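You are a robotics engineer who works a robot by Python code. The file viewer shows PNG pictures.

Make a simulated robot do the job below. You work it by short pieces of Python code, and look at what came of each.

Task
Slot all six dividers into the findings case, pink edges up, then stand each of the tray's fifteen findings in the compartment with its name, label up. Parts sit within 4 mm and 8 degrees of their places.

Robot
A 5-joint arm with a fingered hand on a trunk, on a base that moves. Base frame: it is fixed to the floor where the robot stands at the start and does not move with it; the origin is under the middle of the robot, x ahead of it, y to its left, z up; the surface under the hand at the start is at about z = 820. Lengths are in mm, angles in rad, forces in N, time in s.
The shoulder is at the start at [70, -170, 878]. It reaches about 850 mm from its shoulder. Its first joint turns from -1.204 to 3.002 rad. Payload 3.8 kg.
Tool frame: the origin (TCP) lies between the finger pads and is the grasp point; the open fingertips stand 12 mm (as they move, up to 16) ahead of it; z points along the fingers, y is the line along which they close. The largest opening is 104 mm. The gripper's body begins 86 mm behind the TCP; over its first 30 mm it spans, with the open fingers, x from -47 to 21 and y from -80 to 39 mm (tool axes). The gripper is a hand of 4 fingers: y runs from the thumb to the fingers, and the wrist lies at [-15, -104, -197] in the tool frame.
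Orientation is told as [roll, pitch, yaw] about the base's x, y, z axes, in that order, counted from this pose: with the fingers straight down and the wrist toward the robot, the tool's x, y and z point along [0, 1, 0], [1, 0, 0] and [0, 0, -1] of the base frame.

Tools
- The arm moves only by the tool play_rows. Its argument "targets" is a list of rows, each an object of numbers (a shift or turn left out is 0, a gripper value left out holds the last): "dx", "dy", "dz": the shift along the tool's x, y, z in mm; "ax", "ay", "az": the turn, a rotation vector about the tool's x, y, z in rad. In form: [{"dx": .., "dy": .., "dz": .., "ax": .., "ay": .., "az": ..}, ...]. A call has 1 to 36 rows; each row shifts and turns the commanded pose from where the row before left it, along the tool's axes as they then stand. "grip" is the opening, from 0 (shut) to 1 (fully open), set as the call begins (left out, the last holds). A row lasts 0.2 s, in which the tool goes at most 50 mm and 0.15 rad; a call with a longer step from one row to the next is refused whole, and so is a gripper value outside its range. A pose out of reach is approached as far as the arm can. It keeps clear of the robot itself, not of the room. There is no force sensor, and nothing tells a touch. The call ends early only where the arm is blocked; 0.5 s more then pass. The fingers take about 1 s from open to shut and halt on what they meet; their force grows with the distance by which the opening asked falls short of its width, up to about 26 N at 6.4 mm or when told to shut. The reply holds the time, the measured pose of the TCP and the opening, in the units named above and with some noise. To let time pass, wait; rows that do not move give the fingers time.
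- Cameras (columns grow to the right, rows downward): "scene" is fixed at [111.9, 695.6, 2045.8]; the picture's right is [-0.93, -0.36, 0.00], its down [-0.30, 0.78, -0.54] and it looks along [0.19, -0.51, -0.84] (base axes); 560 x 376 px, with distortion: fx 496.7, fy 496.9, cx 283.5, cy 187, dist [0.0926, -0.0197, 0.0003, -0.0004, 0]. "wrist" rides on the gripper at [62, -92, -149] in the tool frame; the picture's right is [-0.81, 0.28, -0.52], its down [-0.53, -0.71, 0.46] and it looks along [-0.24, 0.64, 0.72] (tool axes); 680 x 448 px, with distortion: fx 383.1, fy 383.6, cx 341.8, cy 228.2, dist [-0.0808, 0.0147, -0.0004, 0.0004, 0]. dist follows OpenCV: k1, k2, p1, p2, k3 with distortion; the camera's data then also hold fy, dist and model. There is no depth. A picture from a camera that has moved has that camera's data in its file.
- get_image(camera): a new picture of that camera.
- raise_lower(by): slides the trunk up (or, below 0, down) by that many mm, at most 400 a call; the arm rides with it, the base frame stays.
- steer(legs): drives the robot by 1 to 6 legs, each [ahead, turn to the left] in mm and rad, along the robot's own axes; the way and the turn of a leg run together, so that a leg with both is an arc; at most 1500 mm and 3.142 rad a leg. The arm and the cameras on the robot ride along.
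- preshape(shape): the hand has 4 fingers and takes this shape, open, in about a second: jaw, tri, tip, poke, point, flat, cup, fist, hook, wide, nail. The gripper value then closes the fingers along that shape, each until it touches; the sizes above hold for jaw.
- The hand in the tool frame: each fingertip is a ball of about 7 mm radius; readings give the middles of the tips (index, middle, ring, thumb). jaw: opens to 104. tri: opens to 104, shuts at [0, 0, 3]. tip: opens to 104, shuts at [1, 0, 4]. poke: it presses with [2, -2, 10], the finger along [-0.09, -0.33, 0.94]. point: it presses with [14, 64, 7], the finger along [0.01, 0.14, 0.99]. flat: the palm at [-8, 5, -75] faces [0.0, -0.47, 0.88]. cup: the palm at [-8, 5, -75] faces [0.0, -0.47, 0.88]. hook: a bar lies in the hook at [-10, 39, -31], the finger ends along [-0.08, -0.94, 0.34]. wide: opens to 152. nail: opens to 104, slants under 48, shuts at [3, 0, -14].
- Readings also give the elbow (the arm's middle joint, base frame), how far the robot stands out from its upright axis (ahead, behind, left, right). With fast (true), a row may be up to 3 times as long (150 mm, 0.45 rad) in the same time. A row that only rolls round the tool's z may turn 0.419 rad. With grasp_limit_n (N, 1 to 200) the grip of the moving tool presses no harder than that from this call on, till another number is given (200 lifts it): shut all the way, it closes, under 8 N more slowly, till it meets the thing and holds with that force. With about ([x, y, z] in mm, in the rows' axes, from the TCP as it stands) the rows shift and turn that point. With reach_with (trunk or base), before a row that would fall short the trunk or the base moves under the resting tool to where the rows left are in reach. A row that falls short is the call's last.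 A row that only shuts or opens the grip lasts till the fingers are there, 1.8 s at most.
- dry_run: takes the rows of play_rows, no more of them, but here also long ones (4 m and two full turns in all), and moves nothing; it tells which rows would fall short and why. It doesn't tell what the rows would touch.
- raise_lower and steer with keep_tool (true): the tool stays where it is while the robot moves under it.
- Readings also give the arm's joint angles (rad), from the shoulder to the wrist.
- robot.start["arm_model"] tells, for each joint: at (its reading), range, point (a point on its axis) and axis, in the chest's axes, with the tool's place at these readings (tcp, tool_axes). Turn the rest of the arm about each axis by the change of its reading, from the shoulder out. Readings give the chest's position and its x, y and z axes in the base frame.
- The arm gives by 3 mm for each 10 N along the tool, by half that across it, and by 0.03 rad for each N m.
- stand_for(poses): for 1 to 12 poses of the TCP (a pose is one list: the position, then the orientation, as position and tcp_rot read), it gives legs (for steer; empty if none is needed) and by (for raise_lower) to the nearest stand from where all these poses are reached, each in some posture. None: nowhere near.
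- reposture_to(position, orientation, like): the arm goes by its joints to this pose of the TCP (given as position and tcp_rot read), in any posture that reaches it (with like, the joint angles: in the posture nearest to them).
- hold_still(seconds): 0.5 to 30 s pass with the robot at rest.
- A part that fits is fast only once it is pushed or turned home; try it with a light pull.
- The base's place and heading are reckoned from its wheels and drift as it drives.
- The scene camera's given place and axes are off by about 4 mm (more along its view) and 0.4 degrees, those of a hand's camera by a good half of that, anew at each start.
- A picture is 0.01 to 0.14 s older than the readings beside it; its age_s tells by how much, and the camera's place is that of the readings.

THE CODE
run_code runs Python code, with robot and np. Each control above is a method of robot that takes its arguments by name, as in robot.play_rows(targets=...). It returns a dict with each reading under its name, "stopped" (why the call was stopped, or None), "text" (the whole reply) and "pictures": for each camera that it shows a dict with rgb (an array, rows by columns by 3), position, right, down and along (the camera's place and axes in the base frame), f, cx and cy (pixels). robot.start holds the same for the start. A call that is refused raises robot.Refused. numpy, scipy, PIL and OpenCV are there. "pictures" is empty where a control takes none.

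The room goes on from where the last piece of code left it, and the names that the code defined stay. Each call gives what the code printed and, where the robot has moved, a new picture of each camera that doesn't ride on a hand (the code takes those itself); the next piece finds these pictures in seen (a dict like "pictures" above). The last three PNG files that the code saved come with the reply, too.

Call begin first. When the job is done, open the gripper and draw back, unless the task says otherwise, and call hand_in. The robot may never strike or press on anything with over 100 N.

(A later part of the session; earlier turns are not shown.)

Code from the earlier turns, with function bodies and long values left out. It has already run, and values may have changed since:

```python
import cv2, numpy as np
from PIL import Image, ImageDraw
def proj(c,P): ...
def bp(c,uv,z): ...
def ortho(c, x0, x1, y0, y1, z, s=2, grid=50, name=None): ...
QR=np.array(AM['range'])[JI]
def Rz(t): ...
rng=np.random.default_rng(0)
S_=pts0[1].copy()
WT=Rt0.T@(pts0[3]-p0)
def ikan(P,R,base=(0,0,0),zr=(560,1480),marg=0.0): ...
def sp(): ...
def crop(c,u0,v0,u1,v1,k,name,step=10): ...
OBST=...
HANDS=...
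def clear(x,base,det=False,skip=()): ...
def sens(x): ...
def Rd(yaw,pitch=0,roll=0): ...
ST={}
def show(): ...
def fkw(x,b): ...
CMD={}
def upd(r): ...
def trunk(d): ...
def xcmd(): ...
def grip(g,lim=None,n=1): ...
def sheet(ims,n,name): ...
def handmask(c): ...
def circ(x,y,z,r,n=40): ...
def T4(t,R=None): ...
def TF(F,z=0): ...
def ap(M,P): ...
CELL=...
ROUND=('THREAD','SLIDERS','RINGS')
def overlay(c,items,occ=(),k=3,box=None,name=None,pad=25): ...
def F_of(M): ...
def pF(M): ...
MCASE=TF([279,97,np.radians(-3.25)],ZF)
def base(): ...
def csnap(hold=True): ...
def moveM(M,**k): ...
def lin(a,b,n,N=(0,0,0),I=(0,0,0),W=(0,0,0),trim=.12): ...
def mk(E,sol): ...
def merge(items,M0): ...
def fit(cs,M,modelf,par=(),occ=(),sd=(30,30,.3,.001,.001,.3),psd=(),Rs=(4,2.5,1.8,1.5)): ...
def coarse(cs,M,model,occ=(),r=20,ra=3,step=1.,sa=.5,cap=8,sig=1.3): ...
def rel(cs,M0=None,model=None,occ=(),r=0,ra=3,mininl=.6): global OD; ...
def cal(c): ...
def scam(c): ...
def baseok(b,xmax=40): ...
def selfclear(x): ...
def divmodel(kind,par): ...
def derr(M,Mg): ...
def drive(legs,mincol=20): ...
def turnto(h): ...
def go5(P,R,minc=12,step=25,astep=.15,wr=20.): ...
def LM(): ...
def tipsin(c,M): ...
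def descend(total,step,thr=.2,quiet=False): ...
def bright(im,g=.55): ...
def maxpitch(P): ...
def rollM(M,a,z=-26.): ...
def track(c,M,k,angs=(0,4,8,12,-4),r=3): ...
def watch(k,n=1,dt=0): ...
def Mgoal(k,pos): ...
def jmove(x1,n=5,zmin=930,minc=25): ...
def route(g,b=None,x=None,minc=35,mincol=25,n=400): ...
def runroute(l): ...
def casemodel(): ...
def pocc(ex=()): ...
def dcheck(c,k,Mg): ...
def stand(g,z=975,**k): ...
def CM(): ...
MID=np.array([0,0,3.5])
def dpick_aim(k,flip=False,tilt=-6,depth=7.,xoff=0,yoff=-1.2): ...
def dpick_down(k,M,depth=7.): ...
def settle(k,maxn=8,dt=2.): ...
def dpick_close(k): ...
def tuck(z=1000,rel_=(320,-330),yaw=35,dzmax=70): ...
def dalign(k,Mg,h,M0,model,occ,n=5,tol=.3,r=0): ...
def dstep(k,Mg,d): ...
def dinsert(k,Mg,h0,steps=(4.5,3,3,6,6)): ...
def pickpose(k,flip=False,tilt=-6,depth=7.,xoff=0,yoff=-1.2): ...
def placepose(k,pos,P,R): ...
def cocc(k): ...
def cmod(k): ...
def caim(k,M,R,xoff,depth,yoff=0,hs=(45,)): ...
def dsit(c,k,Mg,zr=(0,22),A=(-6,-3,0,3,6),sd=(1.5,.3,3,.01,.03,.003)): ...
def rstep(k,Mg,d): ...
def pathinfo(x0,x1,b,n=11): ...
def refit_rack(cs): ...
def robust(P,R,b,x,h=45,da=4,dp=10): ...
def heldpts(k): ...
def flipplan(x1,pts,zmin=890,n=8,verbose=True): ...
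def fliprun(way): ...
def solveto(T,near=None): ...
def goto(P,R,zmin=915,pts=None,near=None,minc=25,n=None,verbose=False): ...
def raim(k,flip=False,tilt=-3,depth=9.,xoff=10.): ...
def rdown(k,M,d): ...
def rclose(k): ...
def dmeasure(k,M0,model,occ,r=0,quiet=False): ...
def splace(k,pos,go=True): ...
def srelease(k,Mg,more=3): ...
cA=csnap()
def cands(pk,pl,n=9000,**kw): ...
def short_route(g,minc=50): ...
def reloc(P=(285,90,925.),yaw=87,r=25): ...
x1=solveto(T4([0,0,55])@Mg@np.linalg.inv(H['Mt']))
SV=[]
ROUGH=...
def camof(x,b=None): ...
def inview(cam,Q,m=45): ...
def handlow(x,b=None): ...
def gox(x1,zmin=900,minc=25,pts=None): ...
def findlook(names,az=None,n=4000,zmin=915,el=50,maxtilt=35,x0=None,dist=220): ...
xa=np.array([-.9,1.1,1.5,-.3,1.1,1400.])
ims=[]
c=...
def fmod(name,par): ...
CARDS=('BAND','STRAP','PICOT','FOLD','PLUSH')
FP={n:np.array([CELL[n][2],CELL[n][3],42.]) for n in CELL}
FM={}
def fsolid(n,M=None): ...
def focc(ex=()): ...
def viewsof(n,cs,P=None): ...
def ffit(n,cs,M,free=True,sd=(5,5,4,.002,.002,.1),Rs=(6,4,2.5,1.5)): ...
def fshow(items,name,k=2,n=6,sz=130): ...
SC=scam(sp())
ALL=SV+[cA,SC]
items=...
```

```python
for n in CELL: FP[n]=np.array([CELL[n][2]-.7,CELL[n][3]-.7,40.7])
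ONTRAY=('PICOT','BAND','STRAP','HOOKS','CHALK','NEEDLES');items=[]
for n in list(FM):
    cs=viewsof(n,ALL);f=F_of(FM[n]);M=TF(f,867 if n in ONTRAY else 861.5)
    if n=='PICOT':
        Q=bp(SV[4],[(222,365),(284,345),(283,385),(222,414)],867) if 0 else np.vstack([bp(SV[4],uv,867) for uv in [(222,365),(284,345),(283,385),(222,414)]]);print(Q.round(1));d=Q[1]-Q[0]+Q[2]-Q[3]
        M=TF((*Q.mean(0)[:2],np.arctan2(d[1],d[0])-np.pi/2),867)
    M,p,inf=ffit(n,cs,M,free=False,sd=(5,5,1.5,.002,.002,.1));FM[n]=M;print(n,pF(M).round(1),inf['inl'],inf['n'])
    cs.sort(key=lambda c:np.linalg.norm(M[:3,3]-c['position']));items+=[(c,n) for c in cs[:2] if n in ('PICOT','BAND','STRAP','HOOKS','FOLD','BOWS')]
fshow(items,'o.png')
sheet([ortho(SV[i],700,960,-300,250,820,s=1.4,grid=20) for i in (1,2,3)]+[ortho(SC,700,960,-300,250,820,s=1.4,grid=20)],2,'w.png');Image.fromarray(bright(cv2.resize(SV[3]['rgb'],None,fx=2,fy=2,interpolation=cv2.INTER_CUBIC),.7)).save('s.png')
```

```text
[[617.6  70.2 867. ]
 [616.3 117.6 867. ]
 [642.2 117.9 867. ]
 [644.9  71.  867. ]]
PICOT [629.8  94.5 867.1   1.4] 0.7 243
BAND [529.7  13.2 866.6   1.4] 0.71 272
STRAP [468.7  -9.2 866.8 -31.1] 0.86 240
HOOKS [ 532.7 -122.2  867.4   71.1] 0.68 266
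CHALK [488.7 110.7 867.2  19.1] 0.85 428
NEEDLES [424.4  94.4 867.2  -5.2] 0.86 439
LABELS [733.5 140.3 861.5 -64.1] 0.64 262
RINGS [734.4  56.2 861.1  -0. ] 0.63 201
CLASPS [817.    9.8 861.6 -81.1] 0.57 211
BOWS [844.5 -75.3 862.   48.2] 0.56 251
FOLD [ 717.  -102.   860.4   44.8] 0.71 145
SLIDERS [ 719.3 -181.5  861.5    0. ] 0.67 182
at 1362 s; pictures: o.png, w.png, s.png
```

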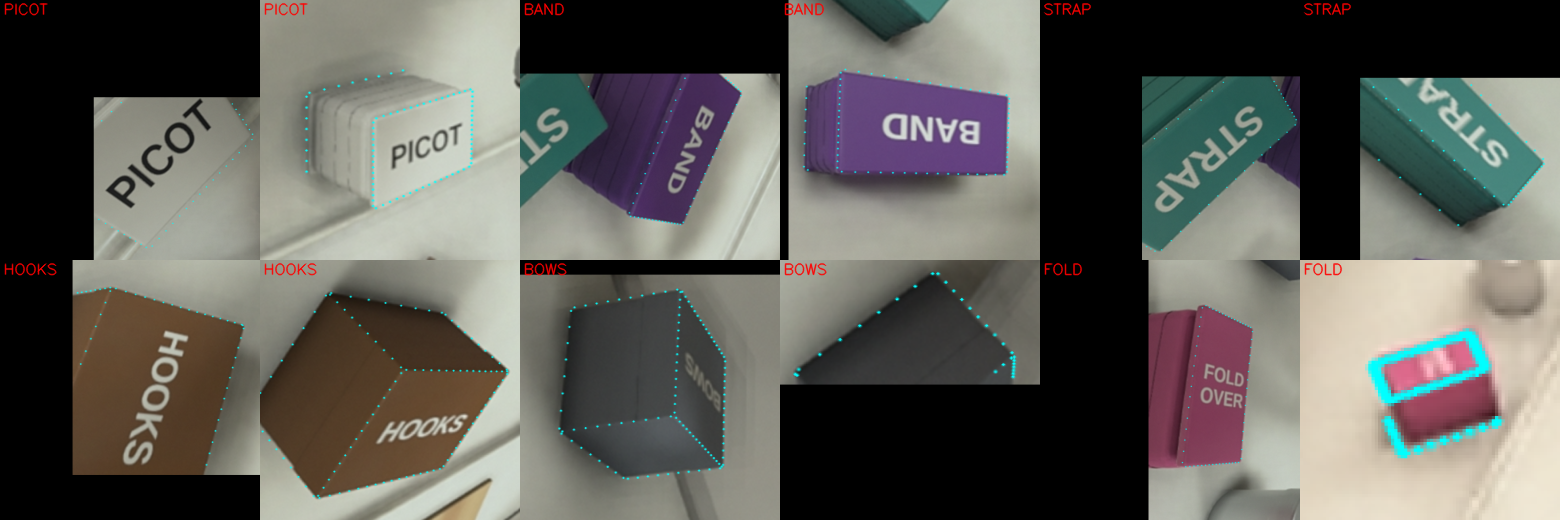

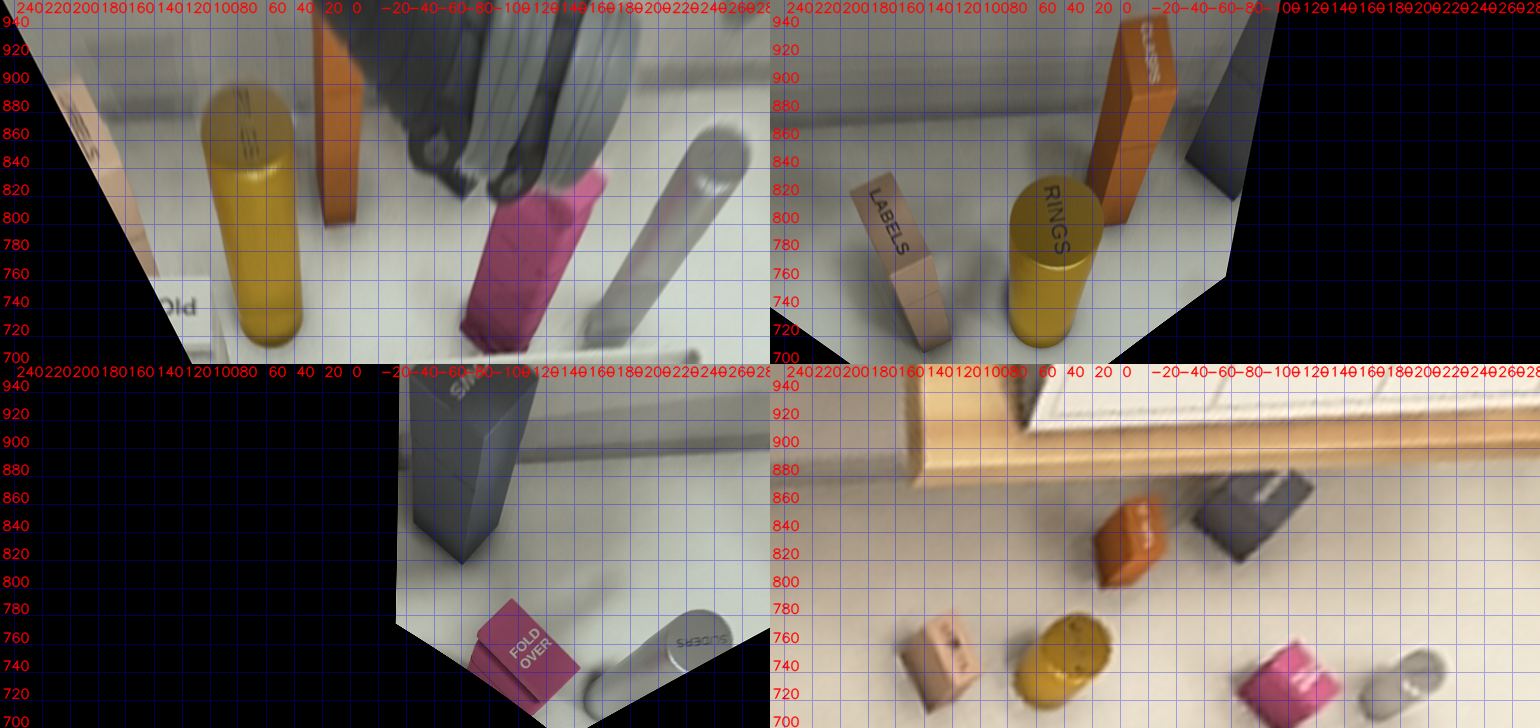

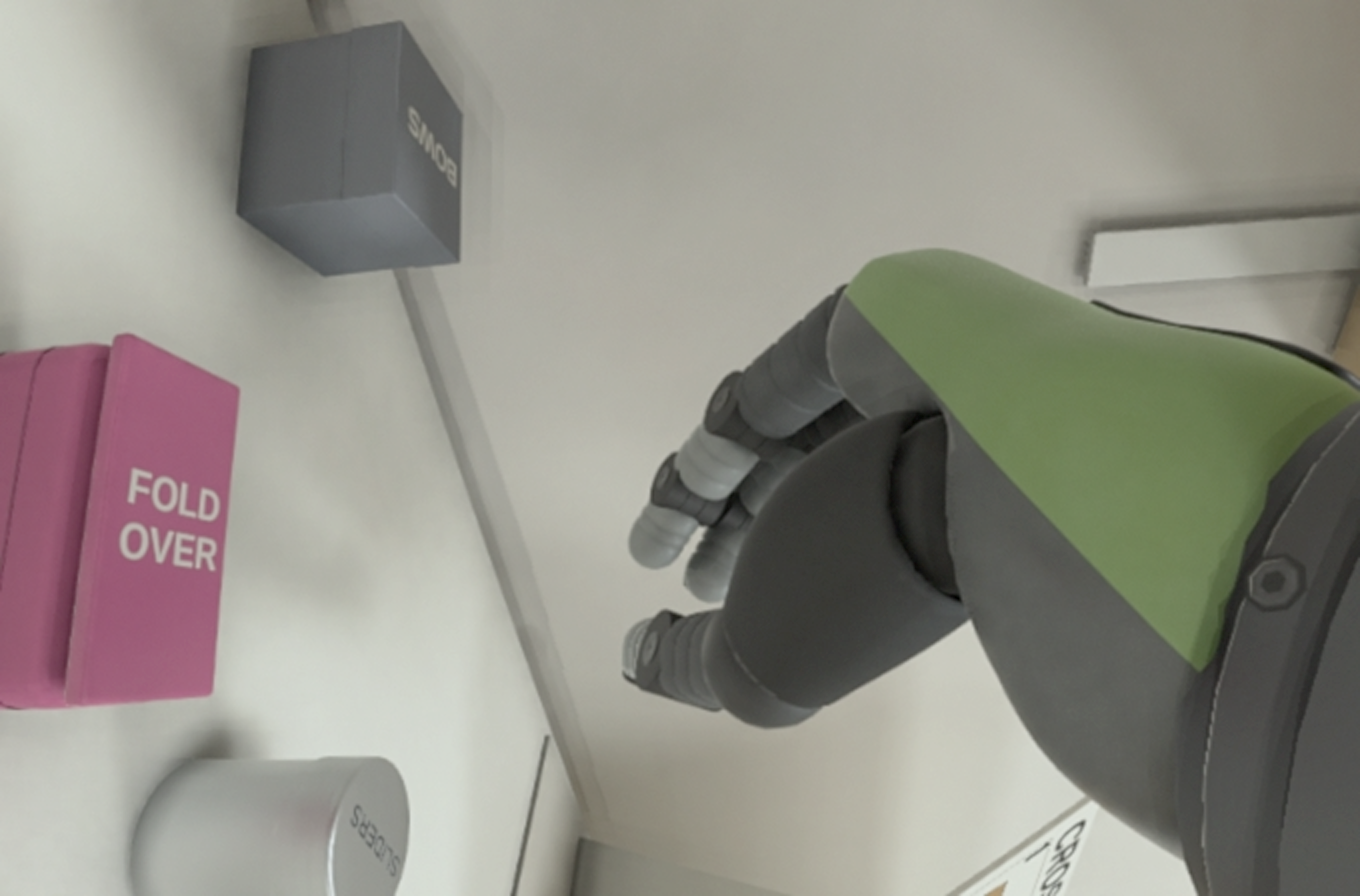

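```python
c=SV[3];crop(c,520,60,680,220,7,'o.png');crop(SC,0,110,120,220,9,'w.png')
for uv in [(679,137),(667,176)]: print(bp(c,uv,1160).round(1),bp(c,uv,1164).round(1))
print(bp(SC,(4,160),1186),bp(SC,(2,164),1160))
```

```text
[[ 904.3 -154.4 1160. ]] [[ 909.1 -156.4 1164. ]]
[[ 903.5 -184.6 1160. ]] [[ 908.3 -187.1 1164. ]]
[[ 869.873  312.096 1186.   ]] [[ 889.951  310.698 1160.   ]]
at 1362 s; pictures: o.png, w.png
```

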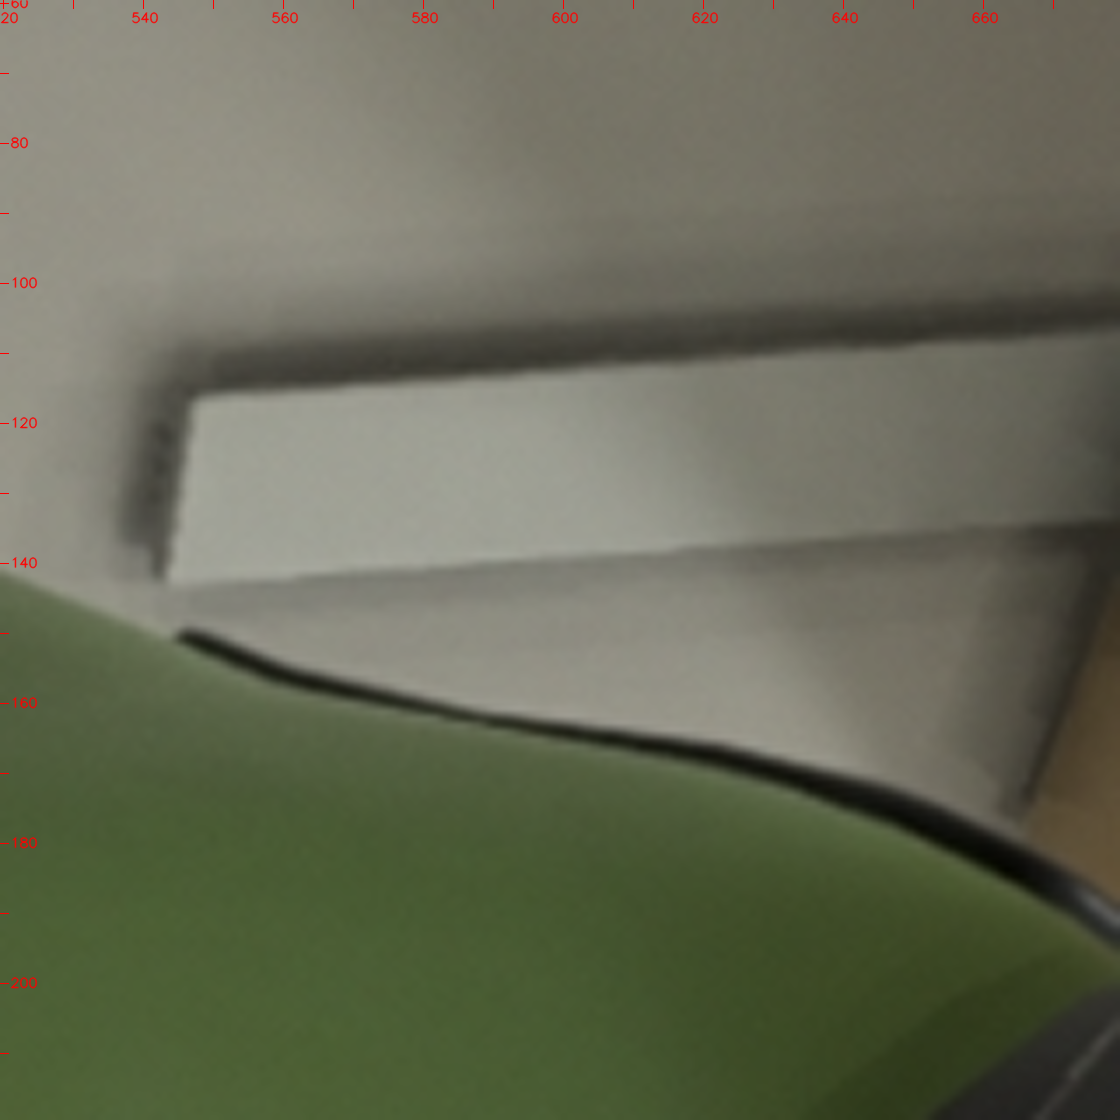

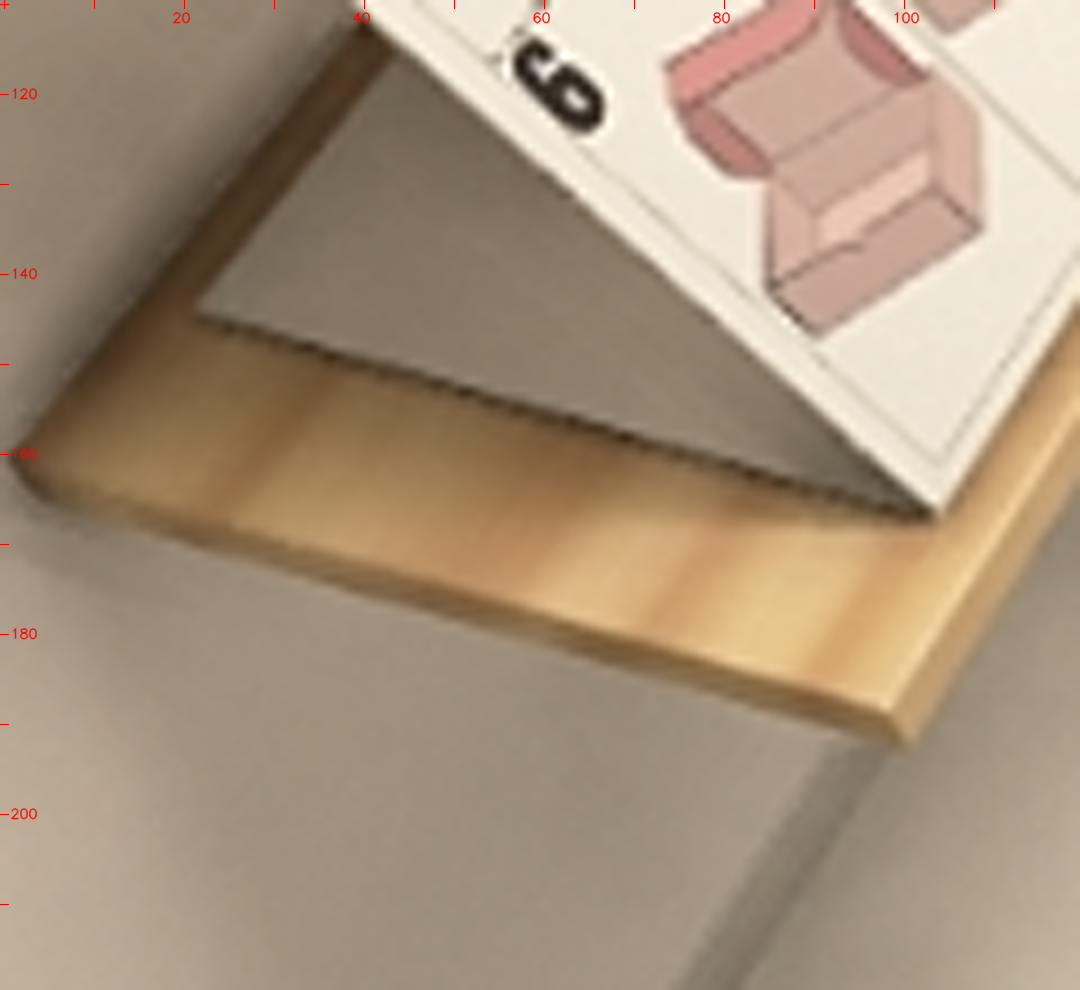

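```python
OBST.pop('wall')
for i,(y0,y1) in enumerate([(-2000,-250),(-250,-120),(-120,-40),(-40,40),(40,150),(150,400),(400,2000)]): OBST['wall_%d'%i]=((894-.057*min(y1,800)-1,y0,0),(1100,y1,3000))
OBST['br1']=((890,-160,1045),(950,-120,1160));OBST['br2']=((868,190,1045),(950,260,1160));OBST['br1h']=((700,-160,1148),(950,-120,1160));OBST['br2h']=((680,190,1148),(950,260,1160))
old=[]
for nm in ('VC','RV2','W0c','W1c','W2c'):
    v=globals()[nm];old+=list(v) if isinstance(v,(list,tuple)) else [v]
items=[]
for n in ('PLUSH','SNAPS','THREAD'):
    cs=viewsof(n,old+SV+[SC]);M,s=coarse(cs,T4([*ROUGH[n],861.5]),fmod(n,FP[n]),r=18,ra=0 if n in ROUND else 90,step=2,sa=6)
    M,p,inf=ffit(n,cs,M,free=False,sd=(5,5,1.5,.002,.002,.1));FM[n]=M;print(n,len(cs),'%.2f'%s,pF(M).round(1),inf['inl'],inf['n'])
    cs.sort(key=lambda c:np.linalg.norm(M[:3,3]-c['position']));items+=[(c,n) for c in (cs*3)[:3]]+[(SC,n)]
fshow(items,'o.png',n=4)
```

```text
PLUSH 3 0.72 [345.8 -82.5 860.5 -63. ] 0.72 206
SNAPS 2 0.75 [ 314.7 -160.2  860.2  -31.6] 0.93 175
THREAD 4 0.81 [ 247.  -115.6  859.5    0. ] 0.84 208
at 1362 s; pictures: o.png
```

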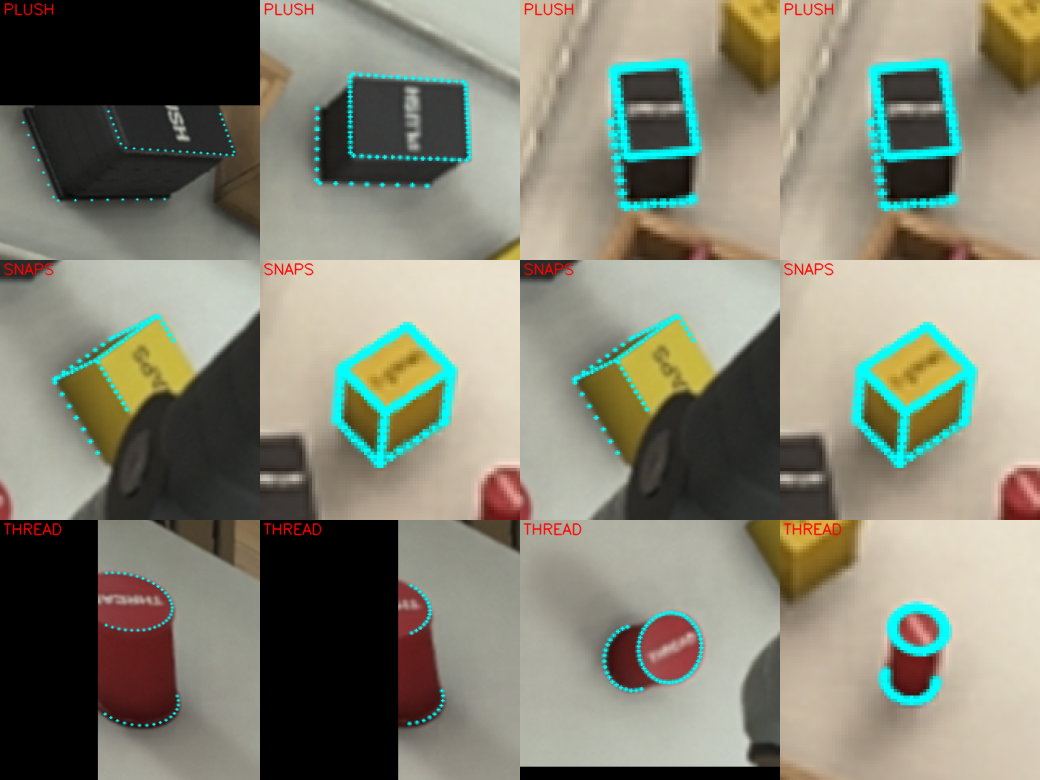

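```python
import time
def Gof(a,pitch=-3,roll=0,d=9.): return T4([0,0,-d],Rd(a,pitch,roll))@T4(-MID)
def Fgoal(n,ang=0): return MCASE@T4([CELL[n][0],CELL[n][1],FP[n][2]],Rz(np.radians(ang)))
def yawof(T): return np.degrees(np.arctan2(T[1,1],T[0,1]))
def sampleb(n,xr=(-400,150),yr=(-560,455),hr=(-60,130)):
    B=[]
    while len(B)<n:
        b=(rng.uniform(*xr),rng.uniform(*yr),np.radians(rng.uniform(*hr)))
        if baseok(b,xr[1]): B.append(b)
    return np.array(B)
def evalT(T,b,lift=45,minc=8):
    P,R=T[:3,3],T[:3,:3];Wl=Rz(b[2]).T@(P+R@WT-[b[0],b[1],0])
    if np.hypot(*(Wl-S_)[:2])>720: return None
    best=None
    for x in ikan(P,R,b,zr=(1000 if b[0]<-30 else 1100,1487-lift)):
        m=min((x[:5]-QR[:,0]).min(),(QR[:,1]-x[:5]).min())
        if m<.06: continue
        xl=x.copy();xl[5]+=lift;c=min(clear(x,b),clear(xl,b))
        if c<minc: continue
        sc=selfclear(x)
        if sc<15: continue
        s=sens(x);score=min(m/.2,1)+min(c/40,1)*1.5+min(sc/40,1)-s[0]*.25-s[1]*.02-s[2]*.02
        if best is None or score>best[0]: best=(score,x,m,c,sc,s)
    return best
def scan(T,B,**k):
    return [evalT(T,b,**k) for b in B]
def bestof(B,*E,top=1,tag=''):
    o=[(min(e[0] for e in es),b,es) for b,*es in zip(B,*E) if all(e is not None for e in es)];o.sort(key=lambda t:-t[0])
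    if not o: print(tag,'none')
    for s,b,es in o[:top]: print(tag,'%.2f n=%d'%(s,len(o)),np.round([b[0],b[1],np.degrees(b[2])]),' | '.join(str(e[1].round(2))+' m%.2f c%.0f '%e[2:4]+str(np.round(e[5],1)) for e in es))
    return o
BF=sampleb(5000,xr=(-150,170));t0=time.time()
for n,As in (('CLASPS',(90,)),('BOWS',(0,270)),('FOLD',(0,270,90)),('LABELS',(90,0,180))):
    for a in As:
        for p,r in ((-3,0),(-8,0),(-3,15),(-3,-15),(-3,32),(-3,-32)):
            T=FM[n]@Gof(a,p,r);E=scan(T,BF)
            if any(e is not None for e in E): bestof(BF,E,tag='%s a%d yaw %.0f p%d r%d'%(n,a,yawof(T),p,r))
print(time.time()-t0)
```

```text
CLASPS a90 yaw 9 p-8 r0 1.37 n=73 [  51. -215.   61.] [   0.44    0.59    0.96   -0.87    0.79 1326.37] m0.92 c10 [ 1.6 21.7  8.9]
BOWS a0 yaw 48 p-3 r-32 1.60 n=125 [-54.  72.  62.] [  -0.93    1.62    0.7     0.27    1.47 1161.25] m0.22 c9 [2.1 3.8 6.7]
BOWS a270 yaw -42 p-3 r15 1.45 n=68 [  41. -139.   57.] [   0.36    0.74    1.02   -1.18    1.6  1300.9 ] m0.82 c9 [ 1.7 16.5  6. ]
BOWS a270 yaw -42 p-3 r32 2.37 n=212 [  50. -160.   63.] [   0.01    0.84    1.14   -0.9     2.11 1330.33] m0.89 c25 [ 0.7 13.1  6.5]
FOLD a0 yaw 45 p-3 r0 2.11 n=618 [51. 85. 38.] [  -0.87    1.66    1.39    0.25    1.57 1254.42] m0.28 c13 [1.  2.3 3.7]
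FOLD a0 yaw 45 p-8 r0 2.66 n=806 [105. 139.  35.] [  -0.81    1.43    1.39    0.31    1.31 1295.06] m0.34 c27 [0.9 2.8 3.6]
FOLD a0 yaw 45 p-3 r15 1.68 n=156 [ -46. -466.   79.] [  -0.93    1.96    0.9     0.47    2.57 1099.83] m0.22 c13 [2.1 7.4 7.2]
FOLD a0 yaw 45 p-3 r-15 3.04 n=863 [  6. -51.  50.] [  -0.92    1.74    1.59   -0.28    1.65 1255.23] m0.23 c36 [0.7 1.3 4.5]
FOLD a0 yaw 45 p-3 r32 2.03 n=120 [   4. -215.   81.] [  -0.69    1.19    0.61    0.93    1.98 1283.23] m0.46 c17 [1.5 6.8 4.4]
FOLD a0 yaw 45 p-3 r-32 3.19 n=953 [55. -0. 37.] [  -0.93    2.03    1.96   -0.77    1.6  1196.9 ] m0.23 c65 [0.1 6.8 7.1]
FOLD a270 yaw -45 p-3 r0 2.15 n=344 [ -40. -103.   68.] [   0.34    0.75    0.36   -0.88    1.64 1435.82] m0.33 c17 [1.1 4.6 6.4]
FOLD a270 yaw -45 p-8 r0 2.76 n=388 [-20.  31.  59.] [   0.04    0.78    0.71   -0.92    1.72 1436.84] m0.67 c33 [0.7 8.2 6.8]
FOLD a270 yaw -45 p-3 r15 3.01 n=402 [   2. -367.   90.] [   0.25    0.75    0.44   -0.95    2.15 1433.8 ] m0.41 c50 [1.  5.4 6.2]
FOLD a270 yaw -45 p-3 r-15 1.81 n=202 [ 72. 245.  34.] [   0.12    0.75    0.95   -1.12    1.19 1400.39] m0.89 c10 [ 1.  11.3  6.1]
FOLD a270 yaw -45 p-3 r32 3.13 n=772 [106. 346.  13.] [  -0.8     1.73    1.54   -0.3     2.79 1191.53] m0.21 c75 [0.9 2.2 5.1]
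FOLD a270 yaw -45 p-3 r-32 2.05 n=120 [ 88. 253.  32.] [   0.16    0.88    1.33   -1.72    0.92 1249.7 ] m0.29 c28 [ 2.2 16.2  5.6]
FOLD a90 yaw 135 p-3 r-32 1.80 n=66 [ -27. -275.   76.] [  -0.76    1.53    0.79    1.11    0.47 1184.33] m0.39 c14 [1.9 7.6 5.3]
LABELS a90 yaw 26 p-3 r0 2.08 n=433 [ -5. 284.  46.] [  -0.94    1.71    1.31    0.04    1.99 1249.08] m0.21 c11 [0.9 1.6 4. ]
LABELS a90 yaw 26 p-8 r0 2.69 n=629 [  4. 268.  42.] [  -0.84    1.73    1.47   -0.1     1.94 1224.23] m0.31 c27 [0.9 1.2 4. ]
LABELS a90 yaw 26 p-3 r15 1.84 n=262 [-84. 205.  60.] [  -0.86    1.61    0.78    0.6     2.22 1180.06] m0.29 c15 [1.9 6.4 5.9]
LABELS a90 yaw 26 p-3 r-15 2.49 n=429 [ 38. 384.  39.] [  -0.95    1.66    1.47   -0.26    1.7  1273.18] m0.21 c21 [0.7 0.6 4.6]
LABELS a90 yaw 26 p-3 r32 2.18 n=347 [-43. 189.  53.] [  -0.7     1.63    0.91    0.74    2.33 1135.65] m0.45 c26 [2.1 7.6 5.2]
LABELS a90 yaw 26 p-3 r-32 3.10 n=473 [-3. 25. 90.] [  -0.34    0.87    0.8    -0.68    1.16 1437.2 ] m0.77 c50 [ 0.1 10.1  8.4]
LABELS a0 yaw -64 p-8 r0 1.83 n=111 [ 26. 346.  46.] [   0.13    0.78    1.08   -1.42    1.73 1353.41] m0.59 c13 [ 1.3 12.1  5.1]
LABELS a0 yaw -64 p-3 r15 2.36 n=254 [-37. 209.  62.] [   0.23    0.76    0.52   -0.91    2.04 1426.06] m0.49 c23 [1.  6.5 6.6]
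LABELS a0 yaw -64 p-3 r32 3.12 n=421 [-15. 166.  76.] [  -0.32    0.82    0.87   -0.87    2.77 1433.64] m0.24 c63 [0.2 9.2 6.9]
LABELS a0 yaw -64 p-3 r-32 0.61 n=6 [ 39. 395.  48.] [   0.44    0.94    0.82   -1.83    1.11 1228.62] m0.17 c13 [ 4.5 22.3  9.4]
LABELS a180 yaw 116 p-3 r-15 -3.10 n=2 [-32. -61.  98.] [   2.31    1.67    0.29   -1.86   -2.06 1023.9 ] m0.15 c9 [13.7 52.8 35.7]
LABELS a180 yaw 116 p-3 r-32 1.43 n=101 [-67. -92.  85.] [  -0.7     1.46    0.61    0.93    0.73 1180.57] m0.45 c9 [2.4 8.5 6. ]
155.35849833488464
at 1362 s; pictures: none, as the robot has not moved
```

```python
BA=sampleb(6000,xr=(-330,130),hr=(-25,125));CACHE={}
def cscan(key,T):
    if key not in CACHE: CACHE[key]=scan(T,BA,lift=55)
    return CACHE[key]
def options(n,As,prs=((-3,0),),top=1,thr=1.5):
    out=[]
    for a in As:
        for p,r in prs:
            G=Gof(a,p,r);E1=cscan((n,'pick',a,p,r),FM[n]@G)
            idx=[i for i,e in enumerate(E1) if e is not None]
            if not idx: continue
            for ang in (0,180):
                T=Fgoal(n,ang)@G;E2=[evalT(T,BA[i],lift=55) for i in idx]
                o=[(min(E1[i][0],e[0]),BA[i],(E1[i],e)) for i,e in zip(idx,E2) if e is not None];o.sort(key=lambda t:-t[0])
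                if o and o[0][0]>thr:
                    s,b,es=o[0];out.append((s,a,p,r,ang,o))
                    print('%s a%d p%d r%d ang%d: %.0f->%.0f  %.2f n=%d'%(n,a,p,r,ang,yawof(FM[n]@G),yawof(T),s,len(o)),np.round([b[0],b[1],np.degrees(b[2])]),' | '.join(str(e[1].round(1))+' m%.2f c%.0f'%e[2:4] for e in es))
    return out
t0=time.time();OPT={}
for n,As in (('STRAP',(0,180)),('CHALK',(0,180)),('HOOKS',(0,90,180,270)),('PLUSH',(0,180)),('SNAPS',(90,270)),('BAND',(90,270)),('PICOT',(90,270)),('NEEDLES',(0,90,180,270))): OPT[n]=options(n,As)
print(time.time()-t0)
```

```text
STRAP a0 p-3 r0 ang0: -31->-3  2.86 n=178 [-322. -120.   75.] [   0.5    0.8    0.2   -0.8    1.4 1400.2] m0.21 c128 | [  -0.1    0.7    1.3   -1.1    1.4 1420.2] m0.93 c129
STRAP a0 p-3 r0 ang180: -31->177  2.77 n=50 [ -73. -305.   87.] [  -0.     0.6    1.4   -1.7    2.  1400.6] m0.34 c128 | [  -0.9    2.2    1.5    1.     0.8 1174.1] m0.20 c129
STRAP a180 p-3 r0 ang0: 149->177  2.70 n=66 [ -41. -422.  101.] [  -1.     1.7    1.     1.     1.  1252.1] m0.14 c44 | [  -0.9    2.1    1.2    1.1    1.  1142. ] m0.24 c129
STRAP a180 p-3 r0 ang180: 149->-3  2.54 n=28 [ -44. -448.  116.] [  -1.     1.4    0.7    1.2    0.9 1278. ] m0.12 c44 | [   0.1    0.6    1.1   -1.5    1.9 1425.7] m0.51 c129
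CHALK a0 p-3 r0 ang0: 19->-3  3.06 n=196 [-108.  431.   10.] [  -0.8    2.1    1.7    0.     2.  1154.7] m0.34 c128 | [  -0.9    1.8    2.3   -0.9    2.  1239.5] m0.23 c129
CHALK a0 p-3 r0 ang180: 19->177  2.85 n=35 [  18. -137.   80.] [  -0.5    0.8    2.1   -1.4    1.5 1318.4] m0.40 c128 | [  -1.     2.2    2.     0.5    0.8 1220. ] m0.17 c122
HOOKS a0 p-3 r0 ang0: 71->-3  2.84 n=102 [-136. -224.  109.] [   2.6    2.4    0.3   -1.2   -1.9 1392.1] m0.20 c114 | [  -0.5    0.7    1.8   -1.6    2.2 1422.3] m0.39 c130
HOOKS a0 p-3 r0 ang180: 71->177  2.94 n=108 [-123. -247.   82.] [  -0.8    1.1    1.1    0.4    1.3 1390.7] m0.33 c114 | [  -0.9    2.2    1.7    0.8    0.8 1194.4] m0.20 c129
HOOKS a180 p-3 r0 ang0: -109->177  2.26 n=8 [-180.  -50.   58.] [   0.7    0.8    0.3   -1.6    2.2 1333.8] m0.22 c61 | [  -1.1    2.4    1.8    0.8    0.5 1225.8] m0.06 c129
HOOKS a180 p-3 r0 ang180: -109->-3  1.89 n=8 [-226.   38.   62.] [   0.8    1.     0.2   -1.6    2.  1232.1] m0.13 c61 | [  -0.6    0.9    2.4   -1.7    1.7 1271.3] m0.11 c130
HOOKS a270 p-3 r0 ang0: -19->-93  2.73 n=6 [-14. 431.  22.] [  -1.     1.5    1.1   -0.     2.1 1297.1] m0.17 c128 | [  -0.8    0.7    2.2   -1.8    2.4 1365.3] m0.20 c129
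HOOKS a270 p-3 r0 ang180: -19->87  2.96 n=112 [-167. -450.   91.] [   0.4    0.8    0.4   -0.9    1.6 1421.2] m0.37 c128 | [  -0.9    2.2    1.7   -0.2    2.3 1178.1] m0.24 c129
PLUSH a0 p-3 r0 ang0: -63->-3  2.90 n=63 [-234.  440.   17.] [   0.4    0.7    0.5   -0.6    1.2 1427.5] m0.42 c122 | [  -0.9    1.7    2.1   -0.8    1.9 1274.7] m0.23 c130
PLUSH a0 p-3 r0 ang180: -63->177  2.48 n=19 [-120.  -23.   61.] [  -0.5    0.6    1.8   -1.8    2.3 1421. ] m0.25 c122 | [  -1.     2.4    2.     0.6    0.6 1194. ] m0.14 c129
PLUSH a180 p-3 r0 ang0: 117->177  2.88 n=87 [ -28. -371.  104.] [  -1.     1.     1.6    0.2    0.8 1419.5] m0.17 c122 | [  -0.9    2.1    1.5    0.9    1.1 1166. ] m0.28 c129
PLUSH a180 p-3 r0 ang180: 117->-3  2.94 n=119 [-236. -420.  115.] [  -0.9    1.1    0.6    1.     1.  1351.1] m0.27 c122 | [   0.3    0.7    0.5   -1.1    1.7 1425. ] m0.51 c130
SNAPS a90 p-3 r0 ang0: 58->87  3.17 n=325 [-197.  126.   49.] [  -0.9    1.     1.     0.7    0.9 1410.4] m0.21 c121 | [  -0.9    1.8    2.    -0.     1.2 1262.3] m0.25 c129
SNAPS a90 p-3 r0 ang180: 58->-93  2.78 n=5 [-326.   72.   67.] [  -0.8    1.     0.5    1.     1.1 1367.7] m0.34 c121 | [   0.5    0.5    0.5   -1.7    2.4 1427.7] m0.34 c129
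SNAPS a270 p-3 r0 ang180: -122->87  2.94 n=58 [-163.  378.   18.] [   0.5    0.7    0.4   -1.3    2.  1417.4] m0.33 c121 | [  -0.9    2.     1.9    0.4    1.  1230.1] m0.23 c129
BAND a90 p-3 r0 ang0: 91->87  3.17 n=470 [ -11. -373.   93.] [  -0.9    1.5    1.4    0.1    1.5 1311. ] m0.28 c78 | [  -0.9    2.2    2.2   -0.7    2.3 1205.3] m0.22 c129
BAND a90 p-3 r0 ang180: 91->-93  2.61 n=17 [-213. -231.   83.] [  -0.9    1.6    0.7    0.9    1.5 1180.9] m0.28 c78 | [   0.8    0.4    0.2   -1.6    2.6 1421. ] m0.14 c129
BAND a270 p-3 r0 ang0: -89->-93  2.77 n=11 [-14. 431.  22.] [   0.1    0.7    1.1   -1.4    1.8 1413. ] m0.61 c83 | [  -0.6    0.6    2.    -1.8    2.3 1390.9] m0.23 c129
BAND a270 p-3 r0 ang180: -89->87  2.87 n=104 [-181.   11.   66.] [   0.6    0.7    0.2   -1.4    2.1 1394.6] m0.21 c83 | [  -1.     1.3    1.8   -0.     1.  1363.7] m0.17 c129
NEEDLES a0 p-3 r0 ang0: -5->-3  3.08 n=233 [-112.  446.    1.] [  -0.9    2.4    1.9   -0.4    2.5 1185.5] m0.18 c128 | [  -0.9    1.7    2.    -0.5    1.7 1268.7] m0.27 c129
NEEDLES a0 p-3 r0 ang180: -5->177  2.73 n=59 [ -36. -449.  108.] [   0.2    0.7    1.1   -1.5    1.7 1371.7] m0.51 c128 | [  -1.     1.9    1.4    0.9    0.9 1237.3] m0.14 c129
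NEEDLES a90 p-3 r0 ang0: 85->87  3.18 n=774 [ -42. -436.   97.] [  -0.9    1.9    1.6   -0.1    2.1 1229.3] m0.22 c128 | [  -0.9    2.     2.1   -0.6    2.2 1229.8] m0.22 c129
NEEDLES a90 p-3 r0 ang180: 85->-93  2.80 n=49 [-106.  437.   15.] [  -0.9    2.     1.3    1.     1.  1172.7] m0.22 c128 | [  -0.3    0.7    1.7   -1.7    2.  1387.2] m0.29 c129
NEEDLES a180 p-3 r0 ang0: 175->177  2.78 n=47 [  26. -218.   79.] [  -1.     2.2    1.7    0.8    0.8 1205.2] m0.16 c72 | [  -0.9    2.3    2.2    0.4    0.8 1186.2] m0.27 c122
NEEDLES a270 p-3 r0 ang0: -95->-93  2.47 n=2 [ 41. 359.  31.] [  -0.4    0.5    1.8   -1.9    2.3 1413.5] m0.15 c128 | [  -0.9    0.6    2.1   -1.7    2.6 1384.6] m0.22 c129
NEEDLES a270 p-3 r0 ang180: -95->87  2.83 n=69 [-259.   87.   62.] [   0.6    0.7    0.4   -1.5    2.2 1403.2] m0.33 c128 | [  -1.     1.2    1.4    0.5    0.9 1382.3] m0.14 c129
161.0617880821228
at 1362 s; pictures: none, as the robot has not moved
```

```python
t0=time.time();PR=((-3,0),(-8,0),(-3,15),(-3,-15),(-3,30),(-3,-30))
for n,As,prs in (('FOLD',(0,270),PR),('LABELS',(90,0),PR),('BOWS',(0,270),((-3,32),(-3,-32),(-10,32),(-10,-32),(-10,20),(-10,-20))),('CLASPS',(90,),((-8,0),(-12,0),(-12,15),(-12,-15),(-16,0)))): OPT[n]=options(n,As,prs,thr=1.0)
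print(time.time()-t0)
```

```text
FOLD a0 p-8 r0 ang0: 45->-3  1.80 n=4 [ -56. -386.  120.] [   2.5    2.2    0.2   -0.8   -1.2 1268.2] m0.21 c19 | [  -0.3    0.6    1.8   -1.9    2.2 1385.5] m0.11 c122
FOLD a0 p-8 r0 ang180: 45->177  2.25 n=103 [ -60. -141.   65.] [  -0.8    1.5    1.1    0.2    1.8 1252.7] m0.35 c19 | [  -0.8    2.4    2.2    0.6    0.8 1140.8] m0.19 c119
FOLD a0 p-3 r15 ang180: 45->177  1.16 n=8 [ -88. -358.   92.] [  -0.9    1.5    0.4    0.8    2.2 1171.9] m0.29 c8 | [  -0.9    2.3    1.5    1.1    1.1 1152. ] m0.21 c119
FOLD a0 p-3 r-15 ang0: 45->-3  2.03 n=11 [ -76. -169.  112.] [   2.5    2.3    0.4   -0.9   -1.6 1304.3] m0.30 c29 | [  -0.7    0.5    2.    -1.9    2.1 1399.5] m0.08 c127
FOLD a0 p-3 r-15 ang180: 45->177  2.65 n=64 [-65. -87.  58.] [  -1.     1.8    1.3   -0.1    1.8 1241.7] m0.18 c29 | [  -1.     2.2    2.3    0.3    0.3 1205.4] m0.18 c126
FOLD a0 p-3 r30 ang180: 45->177  1.86 n=7 [ -22. -295.   92.] [  -0.7    1.2    0.4    1.     2.1 1258.5] m0.32 c17 | [  -0.9    2.4    1.7    1.1    1.3 1135.7] m0.21 c95
FOLD a0 p-3 r-30 ang0: 45->-3  2.16 n=5 [-136.   -2.  100.] [   2.5    2.1    0.5   -0.9   -1.8 1200.6] m0.42 c66 | [  -0.9    0.6    2.1   -1.9    2.  1376.3] m0.10 c110
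FOLD a0 p-3 r-30 ang180: 45->177  2.93 n=48 [ -11. -373.   93.] [  -0.1    0.9    0.8   -0.5    0.8 1420.1] m0.72 c66 | [  -0.8    1.8    2.1    0.1    0.4 1200.5] m0.37 c110
FOLD a270 p-3 r0 ang180: -45->87  1.57 n=36 [-105.  -53.   59.] [   0.5    0.8    0.5   -1.     1.4 1328.6] m0.44 c9 | [  -1.     1.4    2.4   -0.5    1.  1270.5] m0.08 c129
FOLD a270 p-8 r0 ang180: -45->87  2.35 n=51 [-48. -61.  67.] [   0.2    0.8    0.5   -0.9    1.7 1422.3] m0.50 c24 | [  -1.1    0.8    2.4   -0.5    0.5 1316.5] m0.09 c119
FOLD a270 p-3 r15 ang180: -45->87  2.92 n=124 [ -96. -105.   62.] [   0.4    0.8    0.5   -0.8    1.7 1390.9] m0.47 c43 | [  -1.     1.6    2.3   -0.3    1.4 1249.6] m0.17 c119
FOLD a270 p-3 r30 ang180: -45->87  3.06 n=223 [ -64. -233.   85.] [  -0.1    0.8    0.6   -0.6    2.5 1423.4] m0.51 c63 | [  -0.9    1.3    2.1   -0.     1.6 1289.3] m0.22 c95
LABELS a90 p-8 r0 ang0: 26->87  2.05 n=41 [-114.  238.   65.] [  -0.9    1.5    0.7    0.4    2.  1217. ] m0.28 c19 | [  -1.1    0.8    0.9    1.     0.5 1424.5] m0.06 c119
LABELS a90 p-8 r0 ang180: 26->-93  2.38 n=29 [ 12. 256.  44.] [  -0.8    1.7    1.5   -0.1    1.9 1241.7] m0.32 c19 | [  -0.8    0.5    1.9   -1.8    2.6 1426.9] m0.19 c119
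LABELS a90 p-3 r-15 ang0: 26->87  2.00 n=91 [-14. 426.  52.] [  -0.9    1.4    1.     0.1    1.6 1302.4] m0.27 c13 | [  -1.1    0.7    0.6    1.3    0.1 1404.5] m0.07 c126
LABELS a90 p-3 r-15 ang180: 26->-93  1.88 n=3 [ 86. 336.  20.] [  -1.     2.4    1.8   -0.4    2.1 1188.7] m0.16 c11 | [  -0.6    0.5    1.9   -1.9    2.1 1418.1] m0.15 c126
LABELS a90 p-3 r30 ang0: 26->87  1.67 n=36 [ -50. -249.   90.] [  -0.8    1.6    0.8    0.4    2.8 1140.8] m0.24 c12 | [  -1.     1.1    1.7    0.3    1.5 1361.4] m0.19 c95
LABELS a90 p-3 r30 ang180: 26->-93  1.69 n=11 [-81. 140.  68.] [  -0.7    1.5    0.5    0.9    2.3 1157.4] m0.44 c19 | [  -1.     0.7    2.2   -1.9   -2.9 1326.4] m0.06 c95
LABELS a90 p-3 r-30 ang0: 26->87  2.61 n=33 [-59. 434.  48.] [  -1.     1.7    1.1   -0.2    1.7 1241. ] m0.10 c38 | [  -0.8    0.7    0.3    1.4   -0.1 1418.2] m0.29 c110
LABELS a0 p-3 r30 ang0: -64->-3  2.70 n=12 [-83. 450.  32.] [   0.5    0.7    0.6   -0.6    1.6 1306.4] m0.56 c51 | [  -0.7    0.9    0.6    0.9    1.6 1416.7] m0.46 c95
BOWS a0 p-10 r-32 ang180: 48->177  2.04 n=90 [-20. 118.  48.] [  -0.7    1.7    1.     0.1    1.3 1134.7] m0.43 c16 | [  -1.1    2.     2.4    0.3   -0.1 1198.2] m0.10 c92
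BOWS a270 p-10 r32 ang180: -42->87  2.66 n=43 [  -1. -168.   83.] [  -0.2    1.     0.6   -0.6    2.5 1354. ] m0.53 c30 | [  -0.7    1.6    2.4   -0.3    1.9 1155.7] m0.16 c76
BOWS a270 p-10 r20 ang180: -42->87  1.73 n=15 [ -56. -136.   71.] [   0.5    1.     0.3   -0.7    1.6 1275.6] m0.31 c13 | [  -0.5    2.1    2.4   -0.3    2.1 1080.9] m0.07 c97
CLASPS a90 p-12 r0 ang0: 9->87  1.10 n=13 [-81. 184.  62.] [  -1.     1.6    0.5    0.4    2.3 1137. ] m0.16 c10 | [  -1.     0.9    1.7    0.3    0.6 1403.7] m0.15 c109
CLASPS a90 p-12 r15 ang0: 9->87  1.76 n=85 [-57.  78.  56.] [  -0.8    1.7    0.9    0.3    2.4 1133.2] m0.32 c12 | [  -0.9    1.5    2.1    0.1    1.2 1270.8] m0.22 c99
CLASPS a90 p-12 r-15 ang0: 9->87  1.77 n=23 [ -52. -201.   78.] [   0.6    0.9    0.5   -0.7    0.7 1259.5] m0.42 c16 | [  -0.8    2.3    2.4   -1.     2.1 1125.5] m0.11 c106
CLASPS a90 p-16 r0 ang0: 9->87  2.05 n=85 [-51. 247.  43.] [  -0.9    1.9    0.9    0.2    2.3 1096.2] m0.26 c21 | [  -1.1    1.2    1.9    0.3    0.6 1336.2] m0.10 c99
154.25625228881836
at 1362 s; pictures: none, as the robot has not moved
```

```python
INCASE=[]
def fingers(o):
    t=o/2+7.3;s=np.radians(max(48-.42*o,8));s2=np.radians(max(28-.27*o,2));L=[]
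    for x in (9,-8.5): L+=[(x,t,3.5,7.4),(x,t+15*np.sin(s),3.5-15*np.cos(s),8.5),(x,t+28*np.sin(s),3.5-28*np.cos(s),9),(x,t+42*np.sin(s),3.5-42*np.cos(s),10)]
    L+=[(0,-t,3,7.6),(0,-t-14*np.sin(s2),3-14*np.cos(s2),9.5),(0,-t-28*np.sin(s2),3-28*np.cos(s2),12),(0,-t-52*np.sin(s2),3-52*np.cos(s2),21)]
    return np.array(L,float)
def sdist(Q,sol):
    M,kind,lo,hi=sol;q=ap(np.linalg.inv(M),Q)
    if kind=='cyl': return np.hypot(np.maximum(np.hypot(q[:,0],q[:,1])-hi[0],0),np.maximum(np.maximum(q[:,2]-hi[2],lo[2]-q[:,2]),0))
    return np.linalg.norm(np.maximum(np.maximum(q-np.array(hi),np.array(lo)-q),0),axis=1)
def handcl(T,o,ex=()):
    S=np.vstack([fingers(o),HANDS]);Q=ap(T,S[:,:3]);d={n:(sdist(Q,fsolid(n))-S[:,3]).min() for n in FM if n not in ex}
    d['case']=(sdist(Q,(MCASE,'box',(-70,-127,-7),(70,127,27.3)))-S[:,3]).min();d['table']=(Q[:,2]-S[:,3]).min()-826
    k_=min(d,key=d.get);return round(float(d[k_]),1),k_
def fpts(n): w,l,h=FP[n];return np.array([[sx*w/2,sy*l/2,-h] for sx in(1,-1) for sy in(1,-1)])
def lowof(x,pts=None,b=None):
    P,R=fkw(x,base() if b is None else b);S=np.vstack([fingers(ST['opening']),HANDS]);z=((P+S[:,:3]@R.T)[:,2]-S[:,3]).min()
    return z if pts is None else min(z,(P+pts@R.T)[:,2].min())
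def tplan(x1,pts=None,zmin=880,minc=20,step=.3,x0=None,verbose=False):
    x0=xcmd() if x0 is None else x0;b=base();n=int(max(1,np.ceil(np.abs(x1-x0)[:5].max()/step)));X=[x0+(x1-x0)*t for t in np.linspace(0,1,n+1)];way=[];z=x0[5];cm=1e9
    for a,e in zip(X[:-1],X[1:]):
        S=[np.r_[(a+(e-a)*t)[:5],0] for t in np.linspace(0,1,5)];lo=zmin-min(lowof(s,pts,b) for s in S);best=None
        for zz in ([z] if lo<=z<=lo+90 else [])+[lo+25,lo+10,lo]:
            if zz>1486: continue
            cl=min(min(clear(s+[0,0,0,0,0,zz],b),selfclear(s+[0,0,0,0,0,zz])) for s in S)
            if best is None or cl>best[0]+3: best=(cl,zz)
            if cl>=45: break
        if best is None or best[0]<minc: raise RuntimeError('tplan blocked lo %.0f %s'%(lo,best))
        z=best[1];cm=min(cm,best[0]);way.append(np.r_[e[:5],z])
        if verbose: P,R=fkw(way[-1],b);print('   ',P.round(0),'zc %.0f tilt %.0f c %.0f'%(z,np.degrees(np.arccos(-R[2,2])),best[0]))
    return way,cm
def transit(x1,pts=None,**k):
    way,cm=tplan(x1,pts,**k);fliprun(way);trunk(x1[5]-CMD['zc']);return cm
def tuckx(z=960):
    b=base();P=Rz(b[2])@[320,-330,z]+[b[0],b[1],0];return solveto(T4(P,Rd(np.degrees(b[2])+35)),near=np.array([-1,1.63,2.05,-.13,1.13,0]))
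def gostand(g,minc=50):
    transit(tuckx(),zmin=895);short_route(g,minc);show()
def CMF(): return merge([(np.eye(4),CM())]+[(np.linalg.inv(MCASE)@FM[n],fmod(n,FP[n])) for n in INCASE],np.eye(4))
def occ_out(ex=()): return [fsolid(n) for n in FM if n not in INCASE and n not in ex]
def lookcase(near=None,r=25):
    b=base();best=None
    for yaw in range(-180,180,15):
        R=Rd(yaw,-3);P=ap(MCASE,[0,0,0])[0]-R[:,0]*55-R[:,1]*(-10);P[2]=930
        e=evalT(T4(P,R),b,lift=10,minc=30)
        if e is None: continue
        s=e[0]-.25*np.abs(e[1]-(xcmd() if near is None else near))[:5].sum()
        if best is None or s>best[0]: best=(s,e[1],yaw)
    transit(best[1],zmin=890);c=rel([csnap()],MCASE,CMF(),occ_out(),r=r,ra=3,mininl=.55)[0];show();return c
n='STRAP';G=Gof(180,-3,0,9);print(handcl(FM[n]@G,23+12,[n]))
gostand((-41,-422,101));c=lookcase();overlay(c,[(MCASE,CMF())],k=2,name='o.png')
```

```text
(13.1, 'BAND')
[[0.0, 0.09], [-377.04, 0.0], [0.0, 0.2]] [142.  63.]
tcp [223.926 -45.31  960.6  ] rpy [  0.   -0.1 139.5] open 10.8 base [ -38.9 -422.7  100.9] q [  -0.993    1.635    2.058   -0.134    1.129 1396.4  ] t 1374.3
rel [-0.52  1.05  0.59  0.16] score 0.91 1402 0.85 0.2
tcp [329.983 120.062 929.1  ] rpy [  0.2  -3.3 108.6] open 10.8 base [ -41.1 -422.7  100.7] q [  -0.855    1.869    1.695   -0.072    1.815 1293.9  ] t 1380.9
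at 1381 s; pictures: scene, o.png
```

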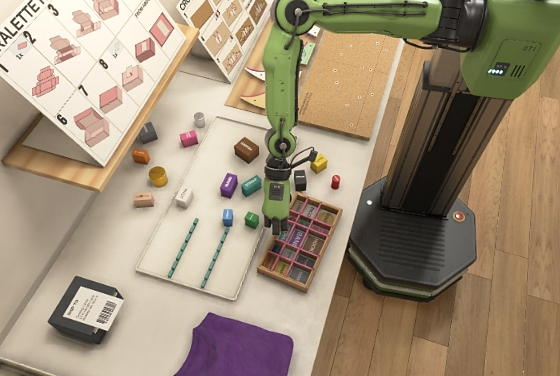

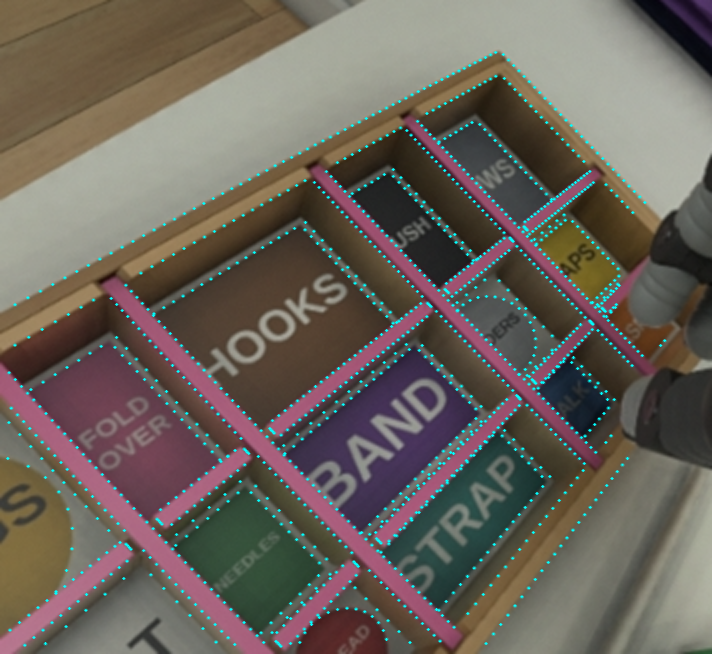

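```python
def gwidth(n,G):
    u=np.abs(G[:2,1]);return FP[n][0] if n in ROUND or u[0]>u[1] else FP[n][1]
def setopen(o):
    for i in range(3):
        grip(min(o/104,1),lim=8,n=4);upd(robot.hold_still(seconds=.5));t=np.array(ST['fingertips']);gap=(t[0,1]+t[1,1])/2-t[3,1]-14.6
        if gap>o-2.5: break
        grip(min((o+14)/104,1),n=3)
    print(' open',ST['opening'],'gap %.1f'%gap,t[[0,1,3]].tolist())
def fsee(n,c,r=0,sd=(3,3,.5,.002,.002,.05),cs=()):
    M=FM[n]
    if r: M,s=coarse([c],M,fmod(n,FP[n]),focc([n]),r=r,ra=0 if n in ROUND else 4,step=1,sa=2)
    M,p,inf=ffit(n,[c]+list(cs),M,free=False,sd=sd,Rs=(5,3,2,1.5));print(' see',n,(pF(M)-pF(FM[n])).round(1),inf['inl'],inf['n'],inf['sd'][[0,1,5]]);return M,inf
def fov(c,n,M=None,k=2,box=(150,130,530,448)):
    return overlay(c,[(FM[n] if M is None else M,fmod(n,FP[n]))],occ=focc([n]),k=k,box=box)
w=gwidth(n,G);setopen(w+12)
x1=solveto(T4([0,0,50])@FM[n]@G);print(x1.round(2));transit(x1,zmin=885);c=csnap();M,inf=fsee(n,c,r=5);im0=fov(c,n,M);FM[n]=M
moveM(T4([0,0,22])@FM[n]@G,dzmax=30);c=csnap();M,inf=fsee(n,c);sheet([im0,fov(c,n,M)],2,'o.png');print(tipsin(c,M)[[0,1,3]])
```

```text
open 32.9 gap 35.9 [[9.2, 25.3, 3.6], [-8.4, 24.8, 3.9], [-1.0, -25.4, 2.4]]
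[  -1.01    1.66    1.05    1.02    0.96 1300.86]
 see STRAP [ 0.3  1.2 -0.1 -0. ] 0.6 52 [0.209 0.257 0.009]
 see STRAP [-0.2 -1.5 -0.2 -1.1] 0.55 47 [0.266 0.282 0.011]
[[-26.4  -9.   14.5]
 [-26.1   8.6  14.1]
 [ 24.9   0.5  12.5]]
at 1391 s; pictures: scene, o.png
```

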